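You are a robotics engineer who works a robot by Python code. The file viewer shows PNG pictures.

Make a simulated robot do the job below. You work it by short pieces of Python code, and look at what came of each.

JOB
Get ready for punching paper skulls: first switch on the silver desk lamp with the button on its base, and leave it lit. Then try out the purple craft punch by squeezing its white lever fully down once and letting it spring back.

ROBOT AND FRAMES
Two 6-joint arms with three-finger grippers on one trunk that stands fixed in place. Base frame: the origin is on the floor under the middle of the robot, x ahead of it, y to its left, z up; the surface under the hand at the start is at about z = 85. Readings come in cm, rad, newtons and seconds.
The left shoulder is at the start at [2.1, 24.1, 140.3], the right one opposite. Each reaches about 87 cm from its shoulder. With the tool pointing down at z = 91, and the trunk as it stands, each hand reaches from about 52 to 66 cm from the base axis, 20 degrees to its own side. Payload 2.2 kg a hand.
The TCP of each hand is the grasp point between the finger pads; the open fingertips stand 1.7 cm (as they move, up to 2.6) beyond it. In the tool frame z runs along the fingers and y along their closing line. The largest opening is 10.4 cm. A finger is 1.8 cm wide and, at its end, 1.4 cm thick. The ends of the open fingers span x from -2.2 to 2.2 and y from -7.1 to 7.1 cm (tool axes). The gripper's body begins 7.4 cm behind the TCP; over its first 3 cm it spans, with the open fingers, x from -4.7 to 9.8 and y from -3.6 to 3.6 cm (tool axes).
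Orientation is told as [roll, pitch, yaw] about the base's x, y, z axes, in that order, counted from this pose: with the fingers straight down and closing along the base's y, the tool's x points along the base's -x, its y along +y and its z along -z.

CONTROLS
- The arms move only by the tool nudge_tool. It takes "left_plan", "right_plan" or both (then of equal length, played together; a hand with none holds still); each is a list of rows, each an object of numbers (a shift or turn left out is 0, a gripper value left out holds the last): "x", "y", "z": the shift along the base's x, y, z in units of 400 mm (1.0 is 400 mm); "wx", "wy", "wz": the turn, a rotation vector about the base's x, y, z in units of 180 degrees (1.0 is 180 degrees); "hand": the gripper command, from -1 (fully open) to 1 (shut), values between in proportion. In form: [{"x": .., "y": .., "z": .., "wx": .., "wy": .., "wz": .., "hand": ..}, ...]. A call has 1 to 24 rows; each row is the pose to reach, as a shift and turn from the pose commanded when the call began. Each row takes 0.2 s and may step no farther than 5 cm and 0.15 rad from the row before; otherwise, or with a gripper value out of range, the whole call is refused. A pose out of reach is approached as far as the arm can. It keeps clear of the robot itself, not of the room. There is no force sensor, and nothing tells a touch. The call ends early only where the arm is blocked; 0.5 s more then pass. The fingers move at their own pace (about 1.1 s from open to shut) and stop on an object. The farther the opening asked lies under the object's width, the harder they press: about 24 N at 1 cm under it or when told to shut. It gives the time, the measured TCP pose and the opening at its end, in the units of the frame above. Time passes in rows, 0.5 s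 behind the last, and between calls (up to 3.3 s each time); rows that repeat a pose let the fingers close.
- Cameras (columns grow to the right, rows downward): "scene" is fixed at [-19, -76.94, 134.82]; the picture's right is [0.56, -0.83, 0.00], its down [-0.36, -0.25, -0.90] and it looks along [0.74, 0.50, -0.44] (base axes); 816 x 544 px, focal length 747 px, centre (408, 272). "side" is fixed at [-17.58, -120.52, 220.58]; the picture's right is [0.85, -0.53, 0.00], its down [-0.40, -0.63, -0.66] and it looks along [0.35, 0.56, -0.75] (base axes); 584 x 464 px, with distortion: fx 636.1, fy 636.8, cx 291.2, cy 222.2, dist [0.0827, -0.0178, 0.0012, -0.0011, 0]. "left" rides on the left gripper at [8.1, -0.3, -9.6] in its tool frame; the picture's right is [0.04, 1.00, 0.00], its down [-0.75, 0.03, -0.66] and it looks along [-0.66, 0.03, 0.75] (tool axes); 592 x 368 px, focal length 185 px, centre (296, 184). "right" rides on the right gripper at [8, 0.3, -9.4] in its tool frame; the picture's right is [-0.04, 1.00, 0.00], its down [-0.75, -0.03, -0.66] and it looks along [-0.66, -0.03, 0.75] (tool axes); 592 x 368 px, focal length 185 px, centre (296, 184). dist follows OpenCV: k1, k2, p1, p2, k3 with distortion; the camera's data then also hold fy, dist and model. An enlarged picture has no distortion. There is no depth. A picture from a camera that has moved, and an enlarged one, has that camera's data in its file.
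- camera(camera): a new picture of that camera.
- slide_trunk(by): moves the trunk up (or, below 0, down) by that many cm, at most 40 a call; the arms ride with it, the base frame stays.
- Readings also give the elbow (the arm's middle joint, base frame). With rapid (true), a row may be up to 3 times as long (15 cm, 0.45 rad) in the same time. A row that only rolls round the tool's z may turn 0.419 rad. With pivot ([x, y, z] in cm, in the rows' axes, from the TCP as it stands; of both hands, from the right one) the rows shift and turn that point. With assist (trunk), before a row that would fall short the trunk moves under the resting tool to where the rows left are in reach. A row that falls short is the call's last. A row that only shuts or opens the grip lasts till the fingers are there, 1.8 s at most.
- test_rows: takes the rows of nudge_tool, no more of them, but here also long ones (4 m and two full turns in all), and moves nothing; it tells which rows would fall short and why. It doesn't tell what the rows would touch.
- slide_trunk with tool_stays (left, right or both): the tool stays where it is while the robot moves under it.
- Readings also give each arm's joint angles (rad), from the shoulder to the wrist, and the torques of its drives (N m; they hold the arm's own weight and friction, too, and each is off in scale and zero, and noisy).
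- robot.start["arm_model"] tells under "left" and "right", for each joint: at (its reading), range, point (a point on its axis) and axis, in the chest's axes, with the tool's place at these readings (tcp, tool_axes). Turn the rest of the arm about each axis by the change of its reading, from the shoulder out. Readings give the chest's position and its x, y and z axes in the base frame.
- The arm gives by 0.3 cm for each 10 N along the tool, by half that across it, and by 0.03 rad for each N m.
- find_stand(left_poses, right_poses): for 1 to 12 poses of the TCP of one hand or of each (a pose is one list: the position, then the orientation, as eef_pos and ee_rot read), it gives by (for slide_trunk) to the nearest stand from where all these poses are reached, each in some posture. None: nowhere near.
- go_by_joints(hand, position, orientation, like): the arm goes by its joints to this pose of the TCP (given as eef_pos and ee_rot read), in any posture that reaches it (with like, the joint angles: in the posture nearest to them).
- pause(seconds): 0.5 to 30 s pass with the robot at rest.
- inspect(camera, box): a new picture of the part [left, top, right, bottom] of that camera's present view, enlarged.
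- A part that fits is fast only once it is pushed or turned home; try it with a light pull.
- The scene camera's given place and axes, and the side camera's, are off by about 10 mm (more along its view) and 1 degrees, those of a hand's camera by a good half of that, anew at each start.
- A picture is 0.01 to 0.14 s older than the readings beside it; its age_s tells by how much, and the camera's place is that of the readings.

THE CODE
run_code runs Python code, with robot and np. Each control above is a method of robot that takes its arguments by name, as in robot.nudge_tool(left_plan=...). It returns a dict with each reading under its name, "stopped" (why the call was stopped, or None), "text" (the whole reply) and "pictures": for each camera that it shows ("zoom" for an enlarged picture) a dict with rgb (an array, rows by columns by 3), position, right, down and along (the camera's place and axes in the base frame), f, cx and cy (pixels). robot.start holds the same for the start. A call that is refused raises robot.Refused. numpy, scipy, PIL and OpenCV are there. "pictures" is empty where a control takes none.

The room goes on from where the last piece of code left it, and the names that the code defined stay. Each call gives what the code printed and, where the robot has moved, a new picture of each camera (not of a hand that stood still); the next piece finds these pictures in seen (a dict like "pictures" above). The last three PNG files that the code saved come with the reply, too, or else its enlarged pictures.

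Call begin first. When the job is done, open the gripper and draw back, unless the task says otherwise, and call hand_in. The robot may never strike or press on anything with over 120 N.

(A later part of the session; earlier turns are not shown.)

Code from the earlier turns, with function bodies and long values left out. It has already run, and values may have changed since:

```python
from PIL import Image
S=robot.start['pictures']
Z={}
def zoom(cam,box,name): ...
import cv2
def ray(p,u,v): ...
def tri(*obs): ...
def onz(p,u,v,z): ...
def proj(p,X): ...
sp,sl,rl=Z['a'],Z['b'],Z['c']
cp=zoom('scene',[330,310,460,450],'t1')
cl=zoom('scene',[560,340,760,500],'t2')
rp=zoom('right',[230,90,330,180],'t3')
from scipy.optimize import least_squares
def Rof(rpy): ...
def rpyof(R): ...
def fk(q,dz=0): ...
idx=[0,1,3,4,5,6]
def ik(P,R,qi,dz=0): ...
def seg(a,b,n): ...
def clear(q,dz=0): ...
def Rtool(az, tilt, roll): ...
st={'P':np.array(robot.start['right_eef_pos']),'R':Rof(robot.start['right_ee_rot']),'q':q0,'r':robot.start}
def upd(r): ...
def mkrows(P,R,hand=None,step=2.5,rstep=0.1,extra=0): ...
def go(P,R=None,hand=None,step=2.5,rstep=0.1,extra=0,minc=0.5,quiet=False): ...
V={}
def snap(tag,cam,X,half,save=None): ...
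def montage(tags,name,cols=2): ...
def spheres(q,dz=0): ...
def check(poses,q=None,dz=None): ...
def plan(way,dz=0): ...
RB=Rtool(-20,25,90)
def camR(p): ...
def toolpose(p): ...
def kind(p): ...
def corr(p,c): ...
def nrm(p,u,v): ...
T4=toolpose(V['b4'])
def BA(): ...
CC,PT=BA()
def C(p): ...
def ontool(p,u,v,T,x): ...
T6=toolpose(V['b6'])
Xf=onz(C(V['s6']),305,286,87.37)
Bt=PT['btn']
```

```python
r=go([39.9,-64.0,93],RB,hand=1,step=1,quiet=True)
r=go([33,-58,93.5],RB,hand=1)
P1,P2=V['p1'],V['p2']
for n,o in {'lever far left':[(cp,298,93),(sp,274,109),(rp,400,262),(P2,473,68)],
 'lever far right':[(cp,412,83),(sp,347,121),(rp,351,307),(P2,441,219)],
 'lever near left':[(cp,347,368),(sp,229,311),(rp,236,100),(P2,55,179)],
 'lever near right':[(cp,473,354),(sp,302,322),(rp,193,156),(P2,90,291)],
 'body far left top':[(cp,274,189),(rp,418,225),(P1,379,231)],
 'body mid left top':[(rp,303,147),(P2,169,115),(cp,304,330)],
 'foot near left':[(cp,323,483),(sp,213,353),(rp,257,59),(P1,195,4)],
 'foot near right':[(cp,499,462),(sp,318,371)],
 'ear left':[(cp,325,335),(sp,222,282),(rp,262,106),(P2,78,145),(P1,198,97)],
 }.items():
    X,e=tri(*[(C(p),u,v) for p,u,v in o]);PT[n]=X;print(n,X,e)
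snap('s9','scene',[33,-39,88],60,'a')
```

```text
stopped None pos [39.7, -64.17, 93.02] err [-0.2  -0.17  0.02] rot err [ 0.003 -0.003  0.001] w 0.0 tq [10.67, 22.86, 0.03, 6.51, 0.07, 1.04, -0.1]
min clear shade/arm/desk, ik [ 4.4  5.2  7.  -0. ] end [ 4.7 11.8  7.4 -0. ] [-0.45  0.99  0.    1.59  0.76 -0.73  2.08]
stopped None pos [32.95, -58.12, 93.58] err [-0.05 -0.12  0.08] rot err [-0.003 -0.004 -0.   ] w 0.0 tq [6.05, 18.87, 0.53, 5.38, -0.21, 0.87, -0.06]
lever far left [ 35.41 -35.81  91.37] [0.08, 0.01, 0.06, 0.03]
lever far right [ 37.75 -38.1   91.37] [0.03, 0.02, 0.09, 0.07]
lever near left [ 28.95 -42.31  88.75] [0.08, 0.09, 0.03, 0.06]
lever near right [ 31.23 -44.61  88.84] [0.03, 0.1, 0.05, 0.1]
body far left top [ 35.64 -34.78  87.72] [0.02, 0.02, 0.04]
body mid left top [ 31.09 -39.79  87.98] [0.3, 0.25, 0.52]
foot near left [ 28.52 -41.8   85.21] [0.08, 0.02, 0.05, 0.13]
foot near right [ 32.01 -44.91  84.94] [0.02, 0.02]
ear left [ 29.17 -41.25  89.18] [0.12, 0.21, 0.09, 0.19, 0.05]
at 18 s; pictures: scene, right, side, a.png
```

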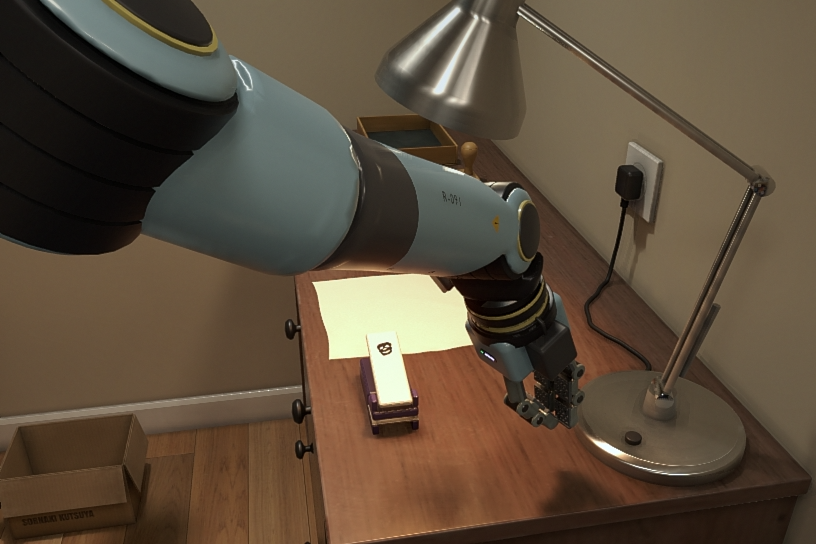

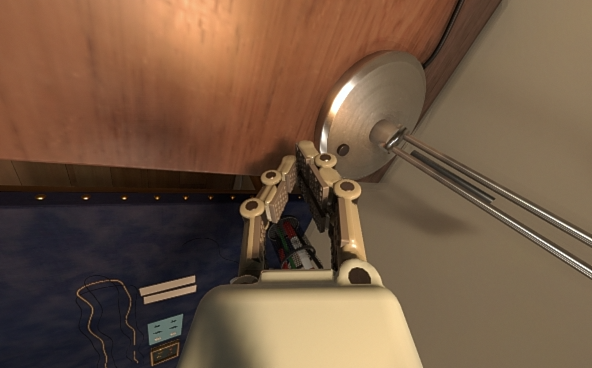

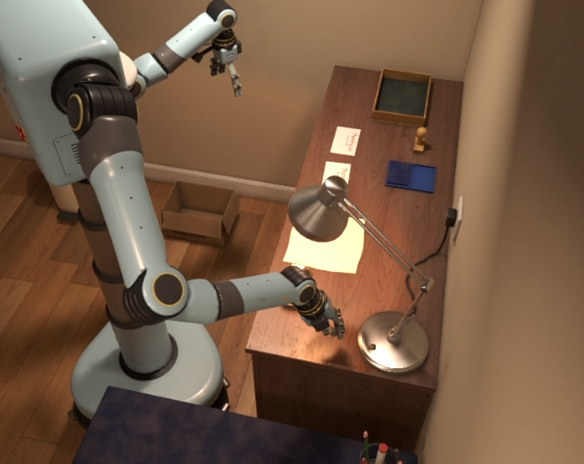

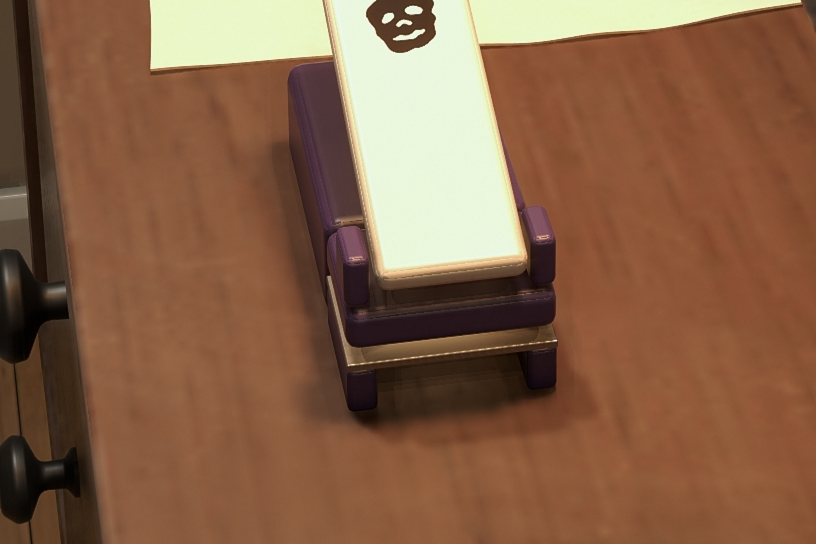

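```python
za=robot.inspect(camera='scene',box=[180,0,560,253])['pictures']['zoom'];zb=robot.inspect(camera='side',box=[200,130,400,290])['pictures']['zoom']
obs=[(za,p) for p in [(420,172),(432,195),(470,222),(520,250),(580,275),(640,293),(690,300),(725,292)]]+[(zb,p) for p in [(258,240),(270,280),(305,312),(355,324),(400,312),(428,275)]]
def circ(x,n=360):
    a=np.array([x[3],x[4],1]);a/=np.linalg.norm(a);e1=np.cross(a,[1,0,0]);e1/=np.linalg.norm(e1);e2=np.cross(a,e1)
    t=np.linspace(0,2*np.pi,n,endpoint=False);return x[:3]+x[5]*(np.outer(np.cos(t),e1)+np.outer(np.sin(t),e2)),a,e1,e2
rays=[ray(C(p),*uv) for p,uv in obs]
def f(x):
    c=circ(x,2000)[0];return [np.linalg.norm(np.cross(c-o,d),axis=1).min() for o,d in rays]
s=least_squares(f,[36,-45,119,.29,-.32,6.7],diff_step=1e-3);print(s.x.round(2),np.round(s.fun,2))
print('top',tri((C(za),735,20),(C(zb),415,200)))
_,ax,e1,e2=circ(s.x);shC=s.x[:3];rr=s.x[5];pts=[]
for h,r_ in [(0,rr+.2),(1.5,rr+.2),(4,5.3),(7,3.2),(10,2.7),(13,2.7)]:
    for a in np.linspace(0,2*np.pi,24,endpoint=False): pts.append(shC+ax*h+r_*(np.cos(a)*e1+np.sin(a)*e2))
SH=np.array(pts)
LN=np.array([30.09,-43.46,88.8]);LF=np.array([36.58,-36.95,91.37]);U=np.array([.706,.708,0]);Wd=np.array([.708,-.706,0])
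PP=LF-(LF-LN)/np.linalg.norm(LF-LN)*1.3;print(PP)
for az in (-75,-60,-45):
  for tilt in (10,15,20):
    R=Rtool(az,tilt,0);o=[]
    for h in (2,0,-3):
        q,e=ik(PP+[0,0,h]-R@[1.3,.6,2.6],R,[0,.4,0,2,0,-1.6,1],st['dz']);o.append((round(e,1),clear(q,st['dz'])[0]))
    print(az,tilt,np.array(o).tolist(),q.round(2))
```

```text
[ 36.39 -44.76 117.93   0.12  -0.32   6.79] [0.01 0.07 0.05 0.06 0.05 0.01 0.05 0.01 0.12 0.11 0.1  0.08 0.08 0.06]
top (array([ 38.95, -49.75, 125.72]), [0.09, 0.09])
[ 35.69607238 -37.83665159  91.01997011]
-75 10 [[0.0, -1.1], [0.0, 0.5], [0.0, 3.3]] [-0.08  0.34  0.    1.69  0.17 -1.56  1.35]
-75 15 [[0.0, 0.7], [0.0, 2.0], [0.0, 4.5]] [-0.09  0.28  0.    1.71  0.03 -1.55  1.35]
-75 20 [[0.0, 2.6], [0.0, 3.8], [0.0, 6.0]] [-0.11  0.23  0.    1.73 -0.12 -1.53  1.34]
-60 10 [[0.0, -1.3], [0.0, 0.4], [0.0, 3.2]] [-0.1   0.36  0.    1.71  0.2  -1.52  1.1 ]
-60 15 [[0.0, 0.4], [0.0, 1.8], [0.0, 4.3]] [-0.13  0.31  0.    1.74  0.08 -1.48  1.11]
-60 20 [[0.0, 2.3], [0.0, 3.6], [0.0, 5.8]] [-0.15  0.26  0.    1.77 -0.05 -1.44  1.11]
-45 10 [[0.0, -1.5], [0.0, 0.3], [0.0, 3.1]] [-0.11  0.38  0.    1.71  0.25 -1.47  0.84]
-45 15 [[0.0, 0.1], [0.0, 1.5], [0.0, 4.1]] [-0.16  0.35  0.    1.76  0.15 -1.41  0.86]
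-45 20 [[0.0, 1.8], [0.0, 3.1], [0.0, 5.4]] [-0.2   0.31  0.    1.79  0.04 -1.35  0.88]
at 18 s; pictures: 088_zoom.png, 089_zoom.png
```

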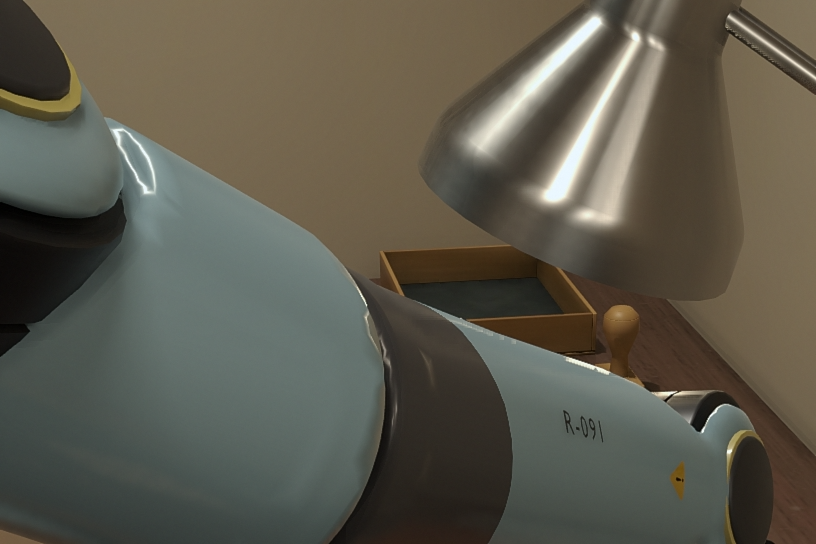

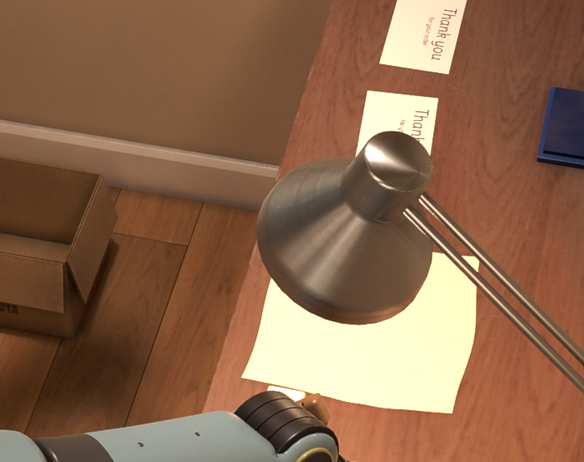

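```python
RP=Rtool(-48,23,0);TIP=np.array([1.9,0.8,2.65]);off=RP@TIP;print(off)
H=PP+[0,0,1.5]-off;print(H)
r=go([30,-50,94.5],Rtool(-25,27,55),hand=1)
r=go([29.5,-41,96.5],Rtool(-45,26,10),hand=1)
snap('p4','right',[33,-40,88],90,'c')
r=go(H,RP,hand=1,step=1.5)
snap('p5','right',[34,-39,89],80,'a');snap('s10','scene',[34,-39,91],60,'b')
```

```text
[ 0.11707663  1.06555447 -3.18172701]
[ 35.57899575 -38.90220606  95.70169712]
min clear shade/arm/desk, ik [ 3.1 12.6  7.6 -0. ] end [ 3.9 15.3  8.4 -0. ] [-0.59  0.93  0.    1.89  0.4  -0.86  1.89]
stopped None pos [29.99, -50.14, 94.63] err [-0.01 -0.14  0.13] rot err [0.    0.001 0.001] w 0.0 tq [4.43, 14.71, -0.07, 6.81, -0.44, 0.59, -0.13]
min clear shade/arm/desk, ik [ 3.4 15.2  8.8 -0. ] end [ 5.4 18.  10.4 -0. ] [-0.45  0.51  0.    2.1   0.06 -1.36  1.25]
stopped None pos [29.32, -41.18, 96.48] err [-0.18 -0.18 -0.02] rot err [ 0.004  0.002 -0.005] w 0.0 tq [4.13, 8.41, 0.33, 11.37, -0.71, 0.42, -0.08]
min clear shade/arm/desk, ik [ 2.8 15.9  9.7 -0. ] end [ 2.8 15.9  9.7 -0. ] [-0.21  0.34  0.    1.94  0.01 -1.47  0.95]
stopped None pos [35.33, -38.98, 95.59] err [-0.25 -0.08 -0.11] rot err [ 0.002  0.    -0.001] w 0.0 tq [7.24, 8.07, 0.11, 11.8, -0.42, 0.69, -0.01]
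at 23 s; pictures: scene, right, side, c.png, a.png, b.png
```

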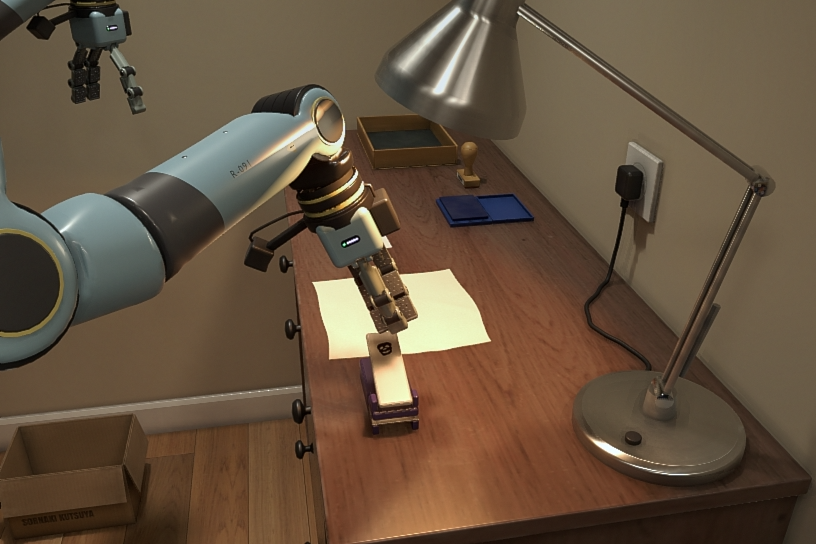

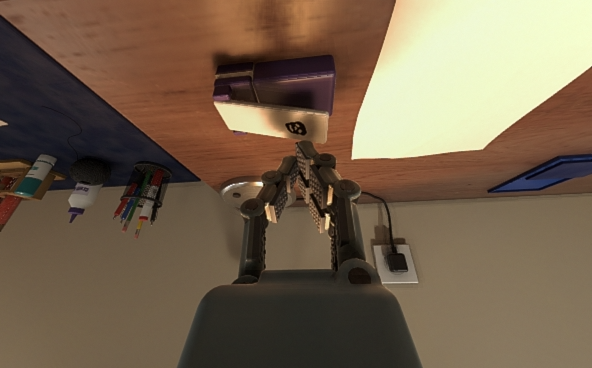

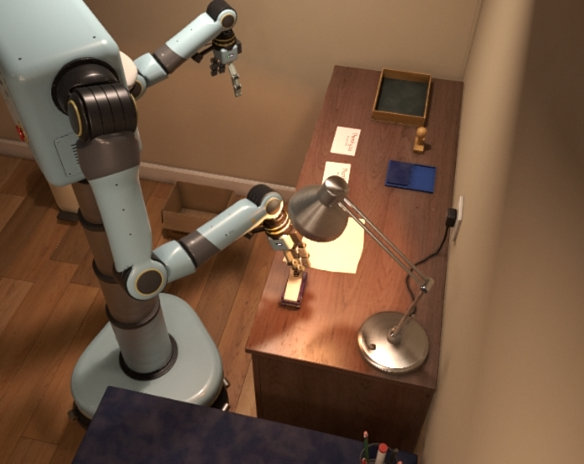

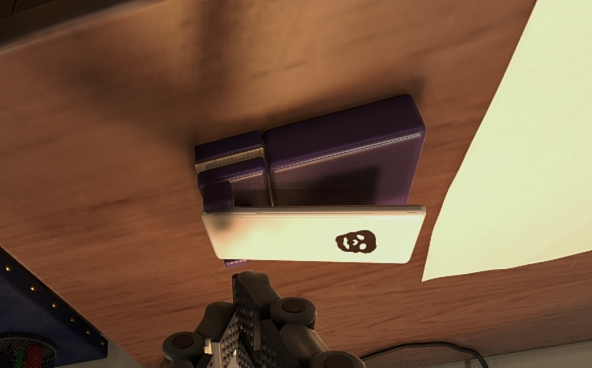

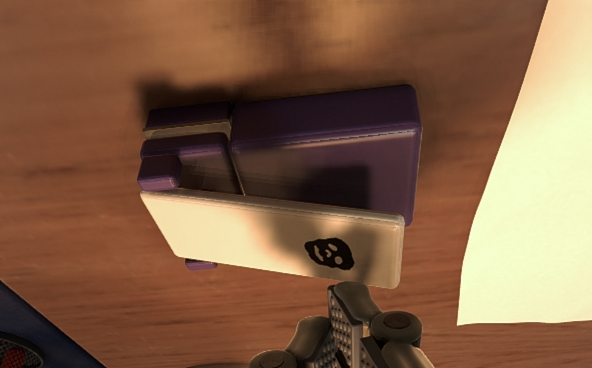

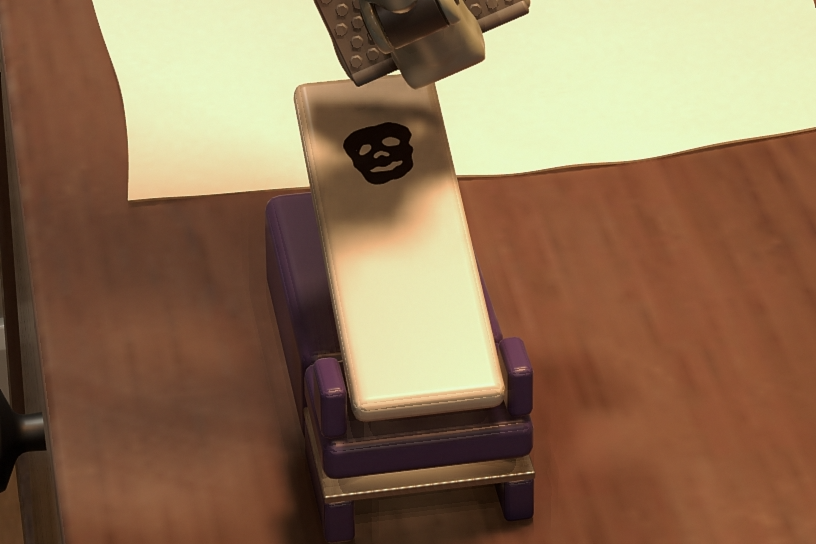

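```python
def jac(q):
    p0=fk(q,st['dz']);p0=p0[0]+p0[1]@TIP;J=[]
    for i in idx:
        d=q.copy();d[i]+=1e-4;p,T,_=fk(d,st['dz']);J.append((p+T@TIP-p0)/1e-4/100)
    return np.array(J)
log=[]
def rec():
    tq=np.array(st['r']['right_joint torques'])[idx];log.append((st['P'].copy(),st['Pm'].copy(),tq))
    F=np.linalg.lstsq(jac(st['q']),-(tq-log[tref][2]),rcond=None)[0] if len(log)>tref else np.zeros(3)
    print('   cmd z %.2f meas z %.2f tip'%(st['P'][2],st['Pm'][2]),(st['Pm']+st['Rm']@TIP).round(2),'F',F.round(1))
tref=0
H2=H+[0.15,0.05,0]
def at(z):
    d=np.clip(94.2-z,0,2.6);return np.array([*(H2+U*(0.28*d-d*d/15.5))[:2],z])
r=go(at(94.6),RP,hand=1,step=.4,quiet=True);rec()
for z in (93.9,93.4,92.9):
    r=go(at(z),RP,hand=1,step=.25,quiet=True);rec()
snap('p6','right',[34,-39,89],80,'a');snap('s11','scene',[34,-39,91],60,'b')
```

```text
stopped None pos [35.75, -38.88, 94.77] err [ 0.02 -0.03  0.17] rot err [ 0.002  0.    -0.001] w 0.0 tq [8.07, 7.21, 0.16, 11.68, -0.57, 0.58, -0.09]
   cmd z 94.60 meas z 94.77 tip [ 35.87 -37.81  91.59] F [0. 0. 0.]
stopped None pos [35.59, -38.8, 94.15] err [-0.19 -0.    0.25] rot err [ 0.001 -0.003  0.003] w 0.0 tq [5.97, 4.82, 0.31, 8.91, 0.05, 0.16, -0.08]
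   cmd z 93.90 meas z 94.15 tip [ 35.71 -37.73  90.97] F [-1.5 -2.1  9.3]
stopped None pos [35.75, -38.94, 93.78] err [-0.11 -0.22  0.38] rot err [ 0.001 -0.003  0.001] w 0.0 tq [5.38, 4.14, 0.1, 8.02, 0.34, 0.1, -0.14]
   cmd z 93.40 meas z 93.78 tip [ 35.88 -37.87  90.6 ] F [-2.2 -2.7 12.3]
stopped None pos [35.68, -38.76, 93.3] err [-0.23 -0.09  0.4 ] rot err [ 0.002 -0.002 -0.   ] w 0.0 tq [5.59, 5.03, 0.26, 7.42, 0.42, 0.3, -0.12]
   cmd z 92.90 meas z 93.30 tip [ 35.8  -37.69  90.12] F [-3.7 -0.8 14.3]
at 26 s; pictures: scene, right, side, a.png, b.png
```

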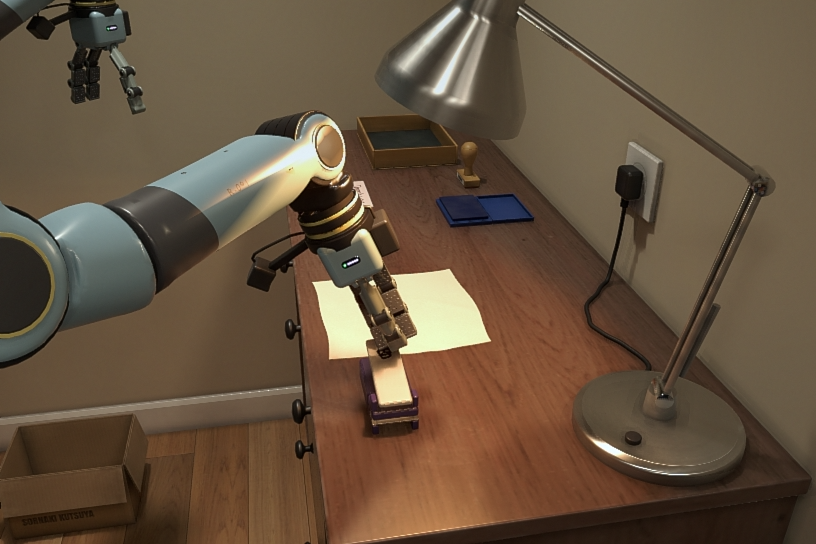

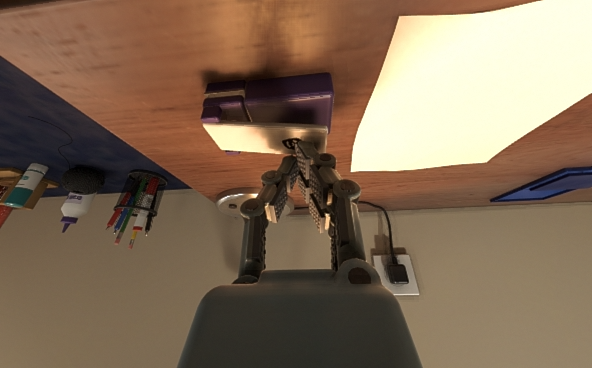

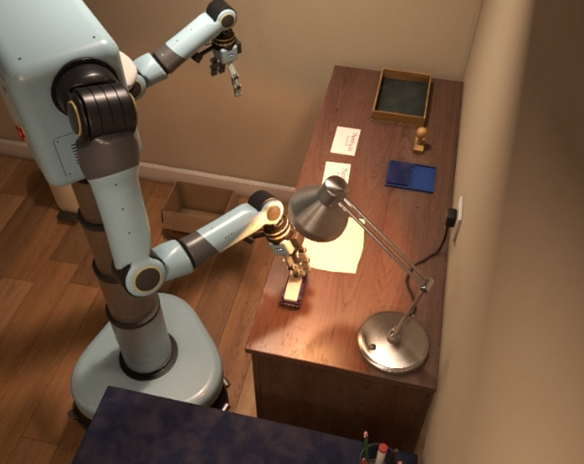

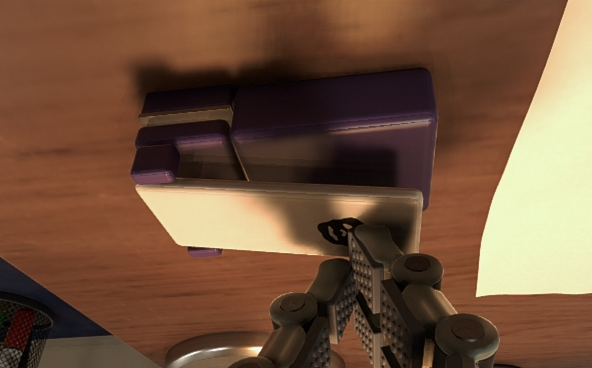

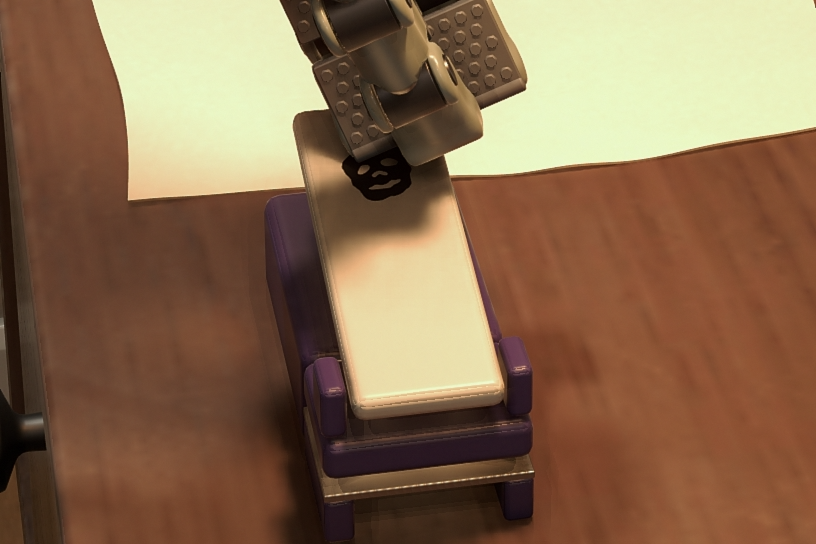

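```python
def rec():
    tq=np.array(st['r']['right_joint torques'])[idx];log.append((st['P'].copy(),st['Pm'].copy(),tq))
    F=np.linalg.lstsq(jac(st['q']),-(tq-log[0][2]),rcond=None)[0]
    print('   cmd z %.2f meas z %.2f tip'%(st['P'][2],st['Pm'][2]),(st['Pm']+st['Rm']@TIP).round(2),'F',F.round(1));return F
tags=[]
for z in (92.5,92.1,91.7,91.3,90.9):
    r=go(at(z),RP,hand=1,step=.2,quiet=True);F=rec()
    snap('s%.1f'%z,'scene',[34,-39,91],60);tags.append('s%.1f'%z)
    if F[2]>30 or st['Pm'][2]-z>0.95: break
snap('p7','right',[34,-39,89],80,'a');snap('s12','scene',[34,-39,91],60,'b')
Image.fromarray(np.hstack([V[t]['rgb'][50:300,250:450] for t in ['s10','s11']+tags])).save('c.png')
```

```text
stopped None pos [35.87, -38.7, 92.91] err [-0.06 -0.05  0.41] rot err [ 0.001 -0.002  0.001] w 0.0 tq [4.55, 2.15, 0.3, 6.34, 0.78, 0.14, -0.12]
   cmd z 92.50 meas z 92.91 tip [ 35.99 -37.63  89.73] F [-4.5 -4.6 19.1]
stopped None pos [35.84, -38.46, 92.51] err [-0.1   0.18  0.41] rot err [ 0.005 -0.005  0.001] w 0.0 tq [2.82, 4.35, 0.01, 5.16, 0.59, -0.04, 0.01]
   cmd z 92.10 meas z 92.51 tip [ 35.97 -37.38  89.33] F [-2.5 -0.5 20. ]
stopped None pos [35.91, -38.58, 92.31] err [-0.03  0.06  0.61] rot err [ 0.005 -0.005  0.001] w 0.0 tq [2.81, 3.07, 0.28, 4.47, 0.54, -0.24, -0.08]
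   cmd z 91.70 meas z 92.31 tip [ 36.04 -37.5   89.13] F [-3.9 -1.9 23. ]
stopped None pos [35.89, -38.59, 92.12] err [-0.05  0.06  0.82] rot err [ 0.005 -0.005  0.001] w 0.0 tq [2.18, 2.55, 0.35, 3.58, 0.66, -0.35, -0.05]
   cmd z 91.30 meas z 92.12 tip [ 36.02 -37.51  88.94] F [-4.3 -2.1 25.8]
stopped None pos [35.77, -38.61, 91.96] err [-0.17  0.04  1.06] rot err [ 0.001 -0.005  0.005] w 0.0 tq [0.59, 0.22, 0.34, -0.08, 1.34, -0.21, -0.11]
   cmd z 90.90 meas z 91.96 tip [ 35.9  -37.54  88.78] F [-9.4 -3.  39.6]
at 30 s; pictures: scene, right, side, a.png, b.png, c.png
```

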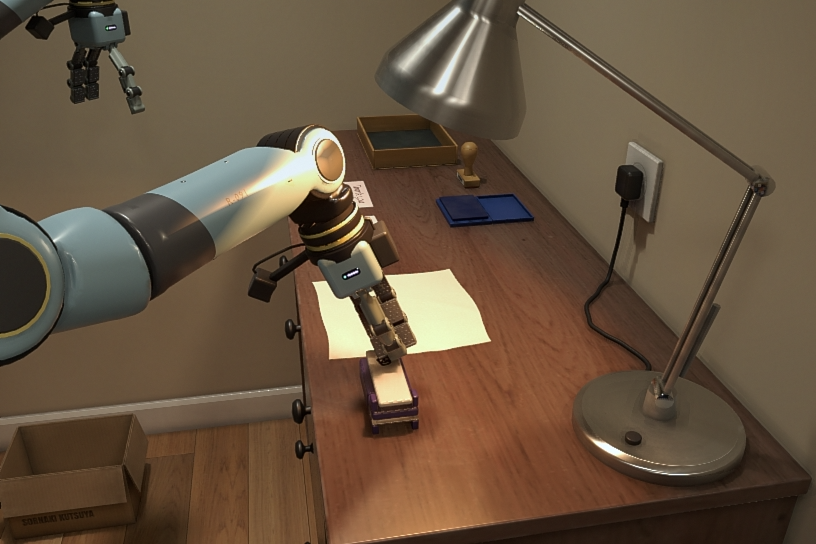

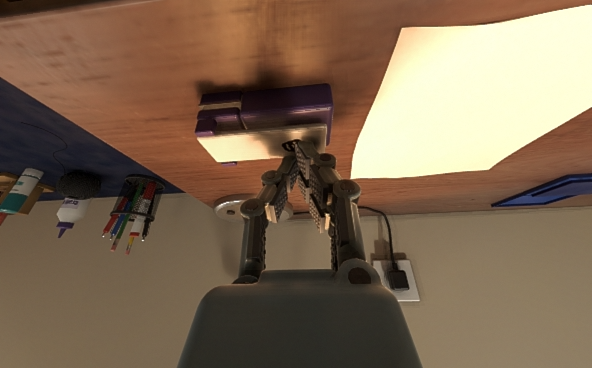

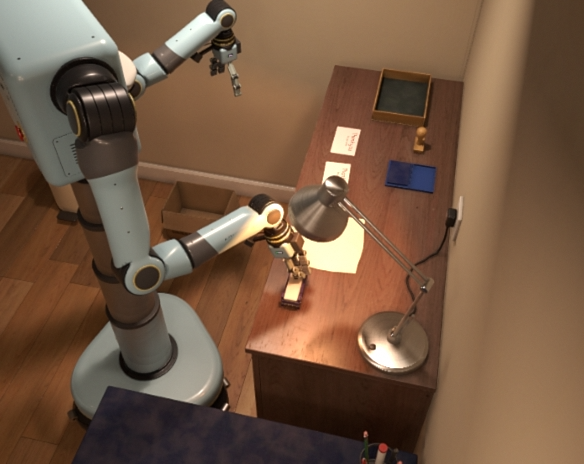

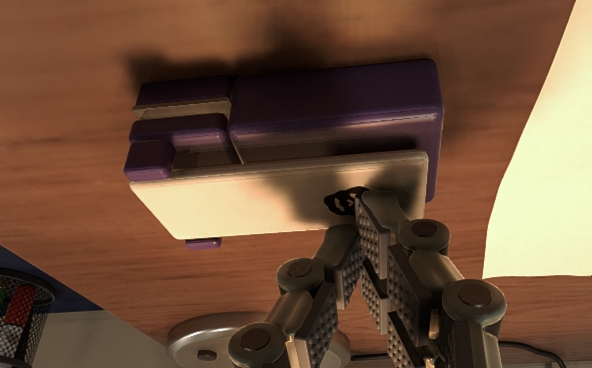

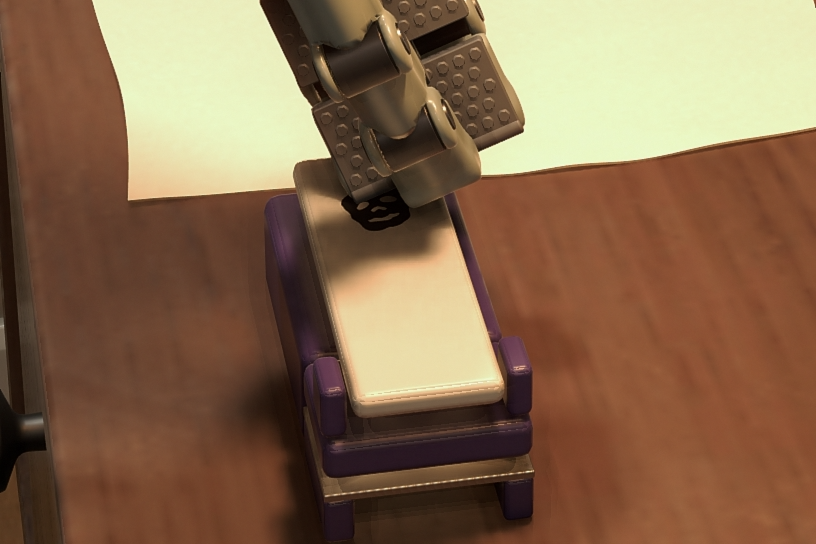

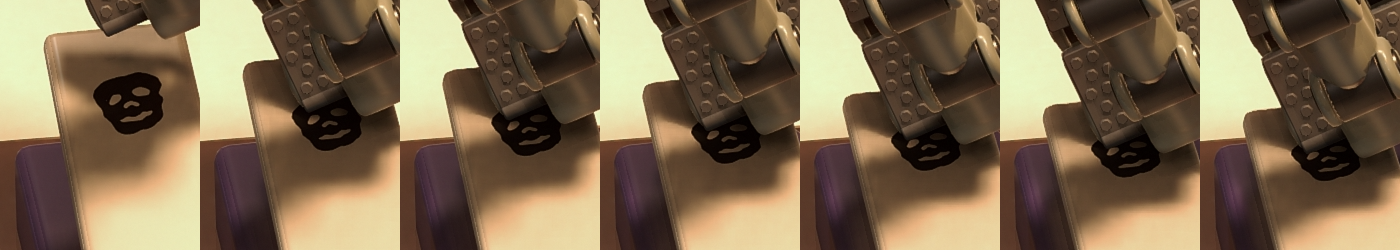

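```python
def onplane(p,u,v,X0,n):
    o,d=ray(C(p),u,v);return o+d*((X0-o)@n)/(d@n)
for t,uv in (('s10',(297,88)),('s12',(297,164))):
    X=onplane(V[t],*uv,PT['lever far left'],Wd);d=X-PT['lever near left'];print(t,X.round(2),'deg',np.degrees(np.arctan2(d[2],d@U)).round(1))
tags=['s91.3','s90.9']
for z in (90.55,):
    r=go(at(z),RP,hand=1,step=.18,quiet=True);F=rec()
    snap('s%.2f'%z,'scene',[34,-39,91],60);tags.append('s%.2f'%z)
snap('p8','right',[34,-39,89],60,'a')
Image.fromarray(cv2.resize(np.hstack([V[t]['rgb'][130:280,250:420] for t in tags]),None,fx=2.5,fy=2.5,interpolation=cv2.INTER_CUBIC)).save('c.png')
```

```text
s10 [ 35.19 -36.04  91.56] deg 17.6
s12 [ 35.4  -35.82  89.21] deg 2.9
stopped None pos [35.77, -38.6, 91.95] err [-0.17  0.05  1.4 ] rot err [ 0.003 -0.004  0.005] w 0.0 tq [-1.97, -1.77, 0.28, -3.28, 1.99, -0.2, -0.01]
   cmd z 90.55 meas z 91.95 tip [ 35.9  -37.52  88.77] F [-11.4  -4.1  50.4]
at 30 s; pictures: scene, side, a.png, c.png
```

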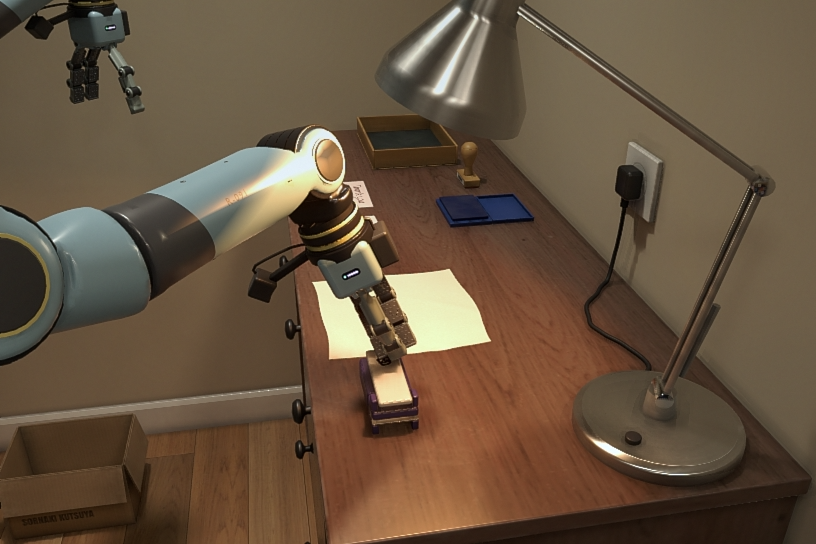

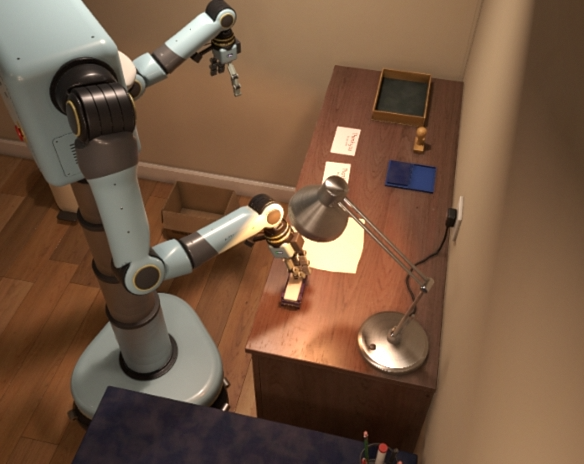

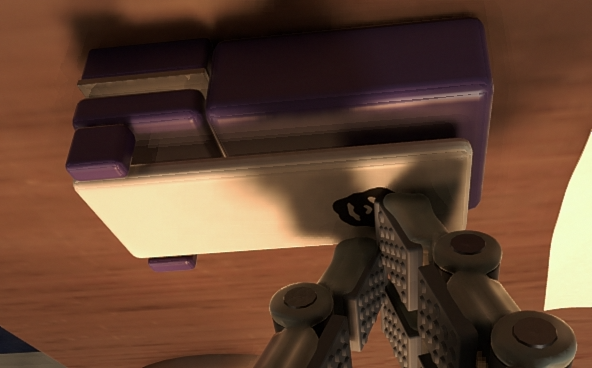

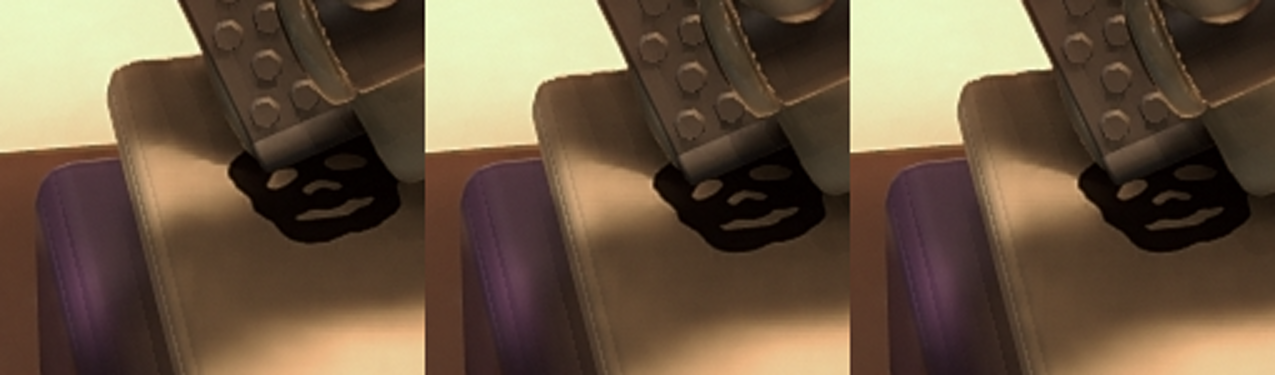

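```python
a,e=tri((C(V['s12']),297,164),(C(V['p8']),470,148));b,e2_=tri((C(V['s12']),354,404),(C(V['p8']),76,186))
c,e3=tri((C(V['s12']),270,200),(C(V['p8']),489,88))
print(a,e,b,e2_,c,e3,'deg',np.degrees(np.arctan2((a-b)[2],(a-b)@U)))
a,e=tri((C(V['s10']),297,88),(C(V['p5']),403,222));b,e2_=tri((C(V['s10']),354,406),(C(V['p5']),141,196))
print(a,e,b,e2_,'deg',np.degrees(np.arctan2((a-b)[2],(a-b)@U)))
snap('d9','side',[34,-39,89],39,'a')
```

```text
[ 35.92 -35.41  88.77] [0.01, 0.01] [ 29.13 -42.19  88.83] [0.12, 0.12] [ 35.85 -34.64  87.5 ] [0.04, 0.04] deg -0.35831864912338546
[ 35.54 -35.82  91.37] [0.08, 0.08] [ 28.97 -42.34  88.95] [0.15, 0.15] deg 14.654267389346757
at 30 s; pictures: a.png
```

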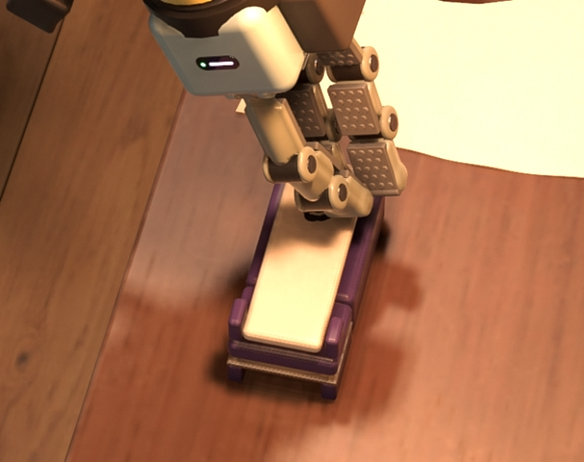

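```python
r=go(at(92.6),RP,hand=1,step=.6,quiet=True)
r=go(at(95.7),RP,hand=1,step=.8,quiet=True)
snap('p9','right',[34,-39,89],80,'a');snap('s13','scene',[34,-39,91],60,'b')
```

```text
stopped None pos [35.78, -38.69, 93.05] err [-0.15 -0.04  0.45] rot err [ 0.003 -0.003  0.002] w 0.0 tq [3.76, 3.59, 0.49, 6.33, 0.33, 0.24, 0.01]
stopped None pos [35.57, -38.77, 95.87] err [-0.16  0.08  0.17] rot err [ 0.001  0.001 -0.   ] w 0.0 tq [8.18, 7.82, 0.22, 11.59, -0.44, 0.39, -0.08]
at 33 s; pictures: scene, right, side, a.png, b.png
```

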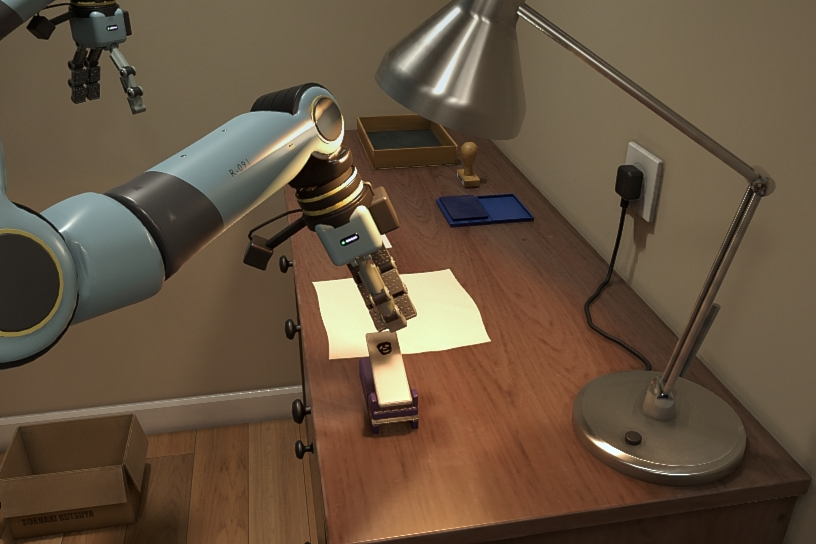

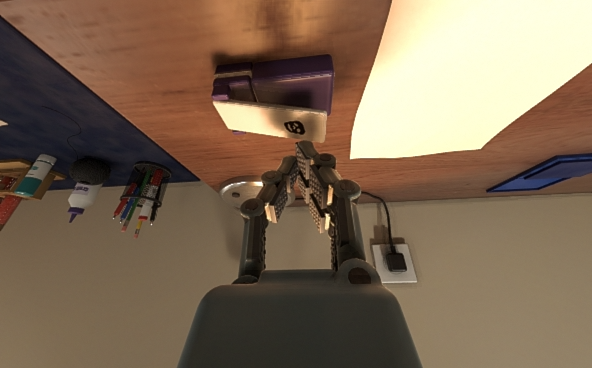

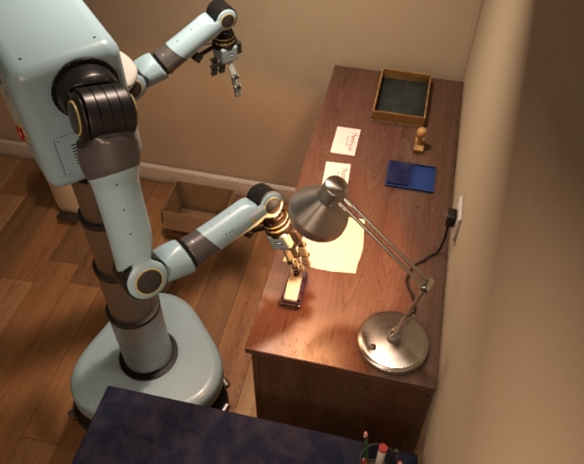

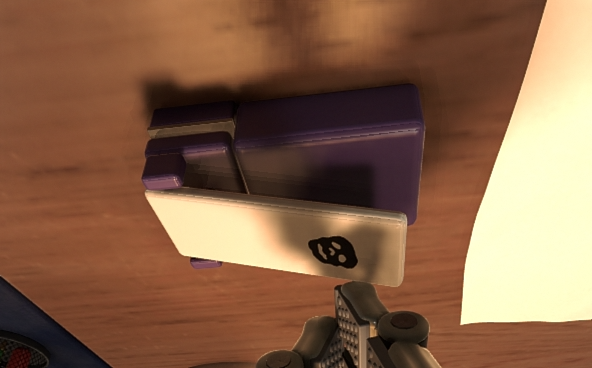

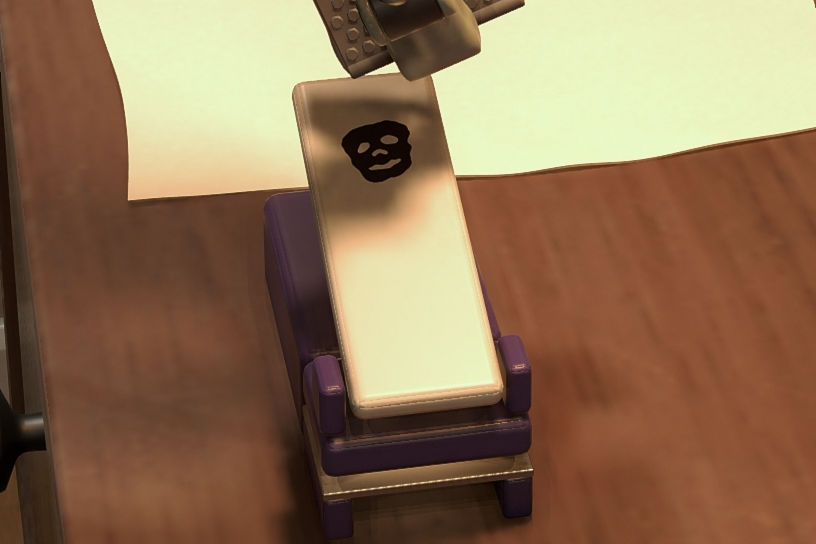

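```python
r=go([31,-33.5,98],RP,hand=1)
r=go([27,-28,103],Rtool(-40,12,0),hand=1)
r=go([27,-28,103],Rtool(-40,12,0),hand=-1,extra=5)
r=robot.pause(seconds=2);print(r['text'])
snap('s14','scene',[34,-39,89],60,'b');snap('s15','scene',Bt,60,'a')
```

```text
min clear shade/arm/desk, ik [ 3.9 17.  10.2 -0. ] end [ 8.4 21.1 12.  -0. ] [-0.33  0.17  0.    2.15 -0.16 -1.56  0.9 ]
stopped None pos [30.82, -33.43, 98.04] err [-0.18  0.07  0.04] rot err [ 0.002 -0.001 -0.   ] w 0.0 tq [5.36, 4.08, 0.12, 11.47, -0.45, 0.45, 0.02]
min clear shade/arm/desk, ik [ 8.9 21.3 13.3 -0. ] end [10.5 22.4 17.1 -0. ] [-0.33  0.08  0.    2.36 -0.07 -1.86  0.71]
stopped None pos [26.94, -28.11, 103.05] err [-0.06 -0.11  0.05] rot err [ 0.003 -0.001 -0.004] w 0.0 tq [4.81, 0.39, 0.22, 10.76, -0.27, 0.23, -0.07]
min clear shade/arm/desk, ik [10.5 22.4 17.1 -0. ] end [10.5 22.4 17.1 -0. ] [-0.33  0.08  0.    2.36 -0.07 -1.86  0.71]
stopped None pos [26.9, -28.11, 103.01] err [-0.1  -0.11  0.01] rot err [ 0.003  0.001 -0.004] w 10.41 tq [4.28, 1.01, 0.11, 11.32, -0.18, 0.42, -0.06]
time_s: 39.3
left_eef_pos: [50.13, 24.19, 105.55]
left_ee_rot: [0.001, 0.0, 0.001]
left_gripper_width: 10.4
left_joint angles: [0.457, 0.0, 0.0, 1.536, 0.0, -1.991, 0.002]
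left_joint torques: [19.39, -2.4, 2.06, 8.24, 0.3, 0.19, 0.09]
left_elbow: [20.06, 24.13, 116.79]
right_eef_pos: [26.9, -28.11, 103.0]
right_ee_rot: [0.002, -0.207, -0.703]
right_gripper_width: 10.41
right_joint angles: [-0.333, 0.084, 0.0, 2.354, -0.059, -1.862, 0.714]
right_joint torques: [4.37, 1.37, 0.27, 11.38, -0.13, 0.4, -0.06]
right_elbow: [-6.32, -26.94, 113.01]
trunk travel left (down, up): [-65.5, 8.7]
chest position: [0.09, -0.12, 146.19]
chest axes: [[1.0, 0.0, -0.0019], [0.0, 1.0, 0.0], [0.0019, 0.0, 1.0]]
at 39 s; pictures: scene, right, side, b.png, a.png
```

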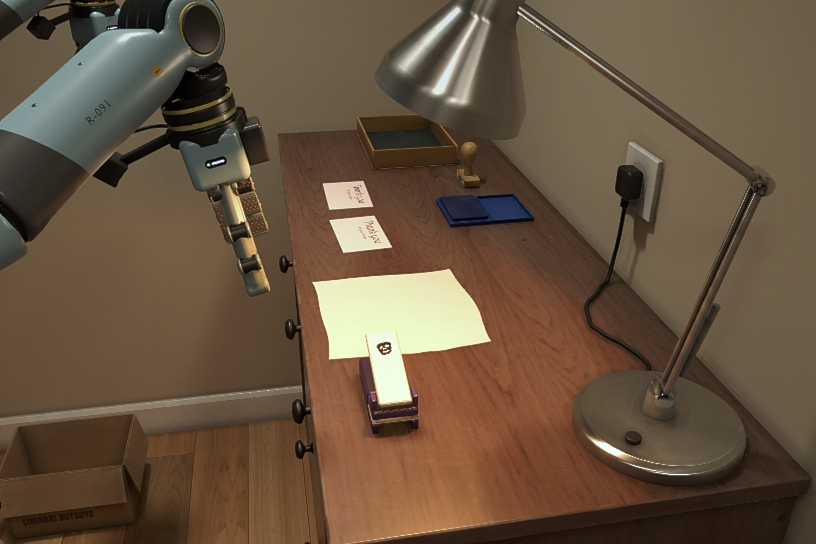

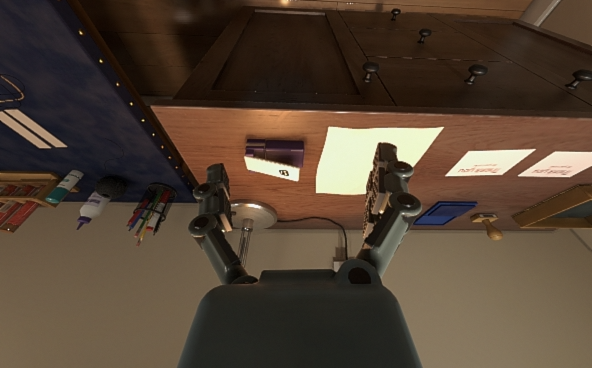

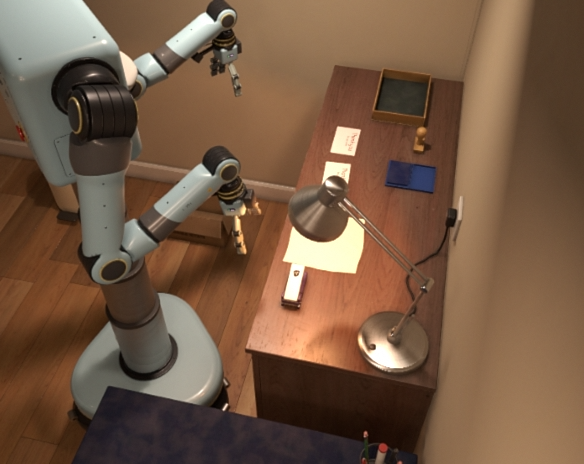

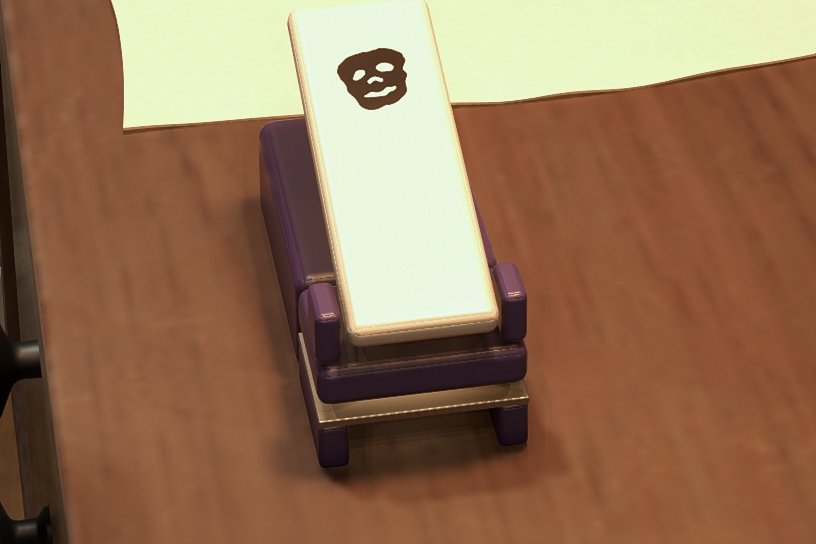

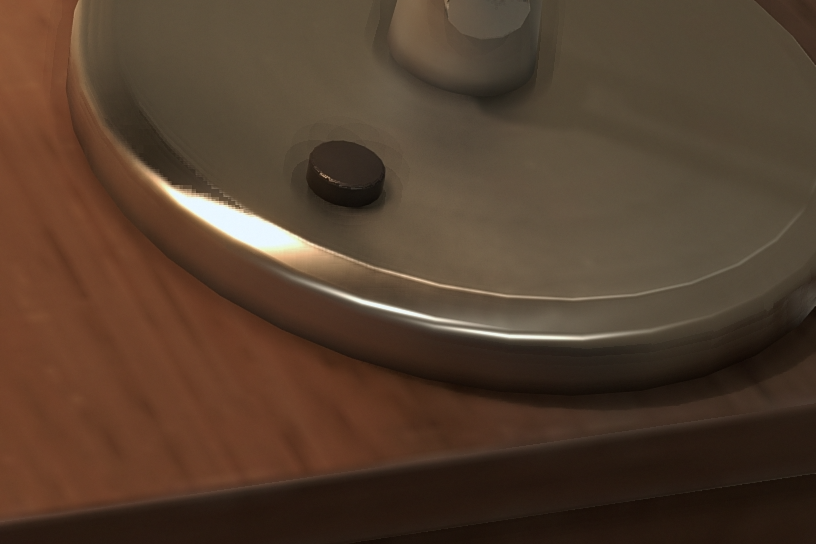

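Request:
hand_in()

```text
Handed in.
```

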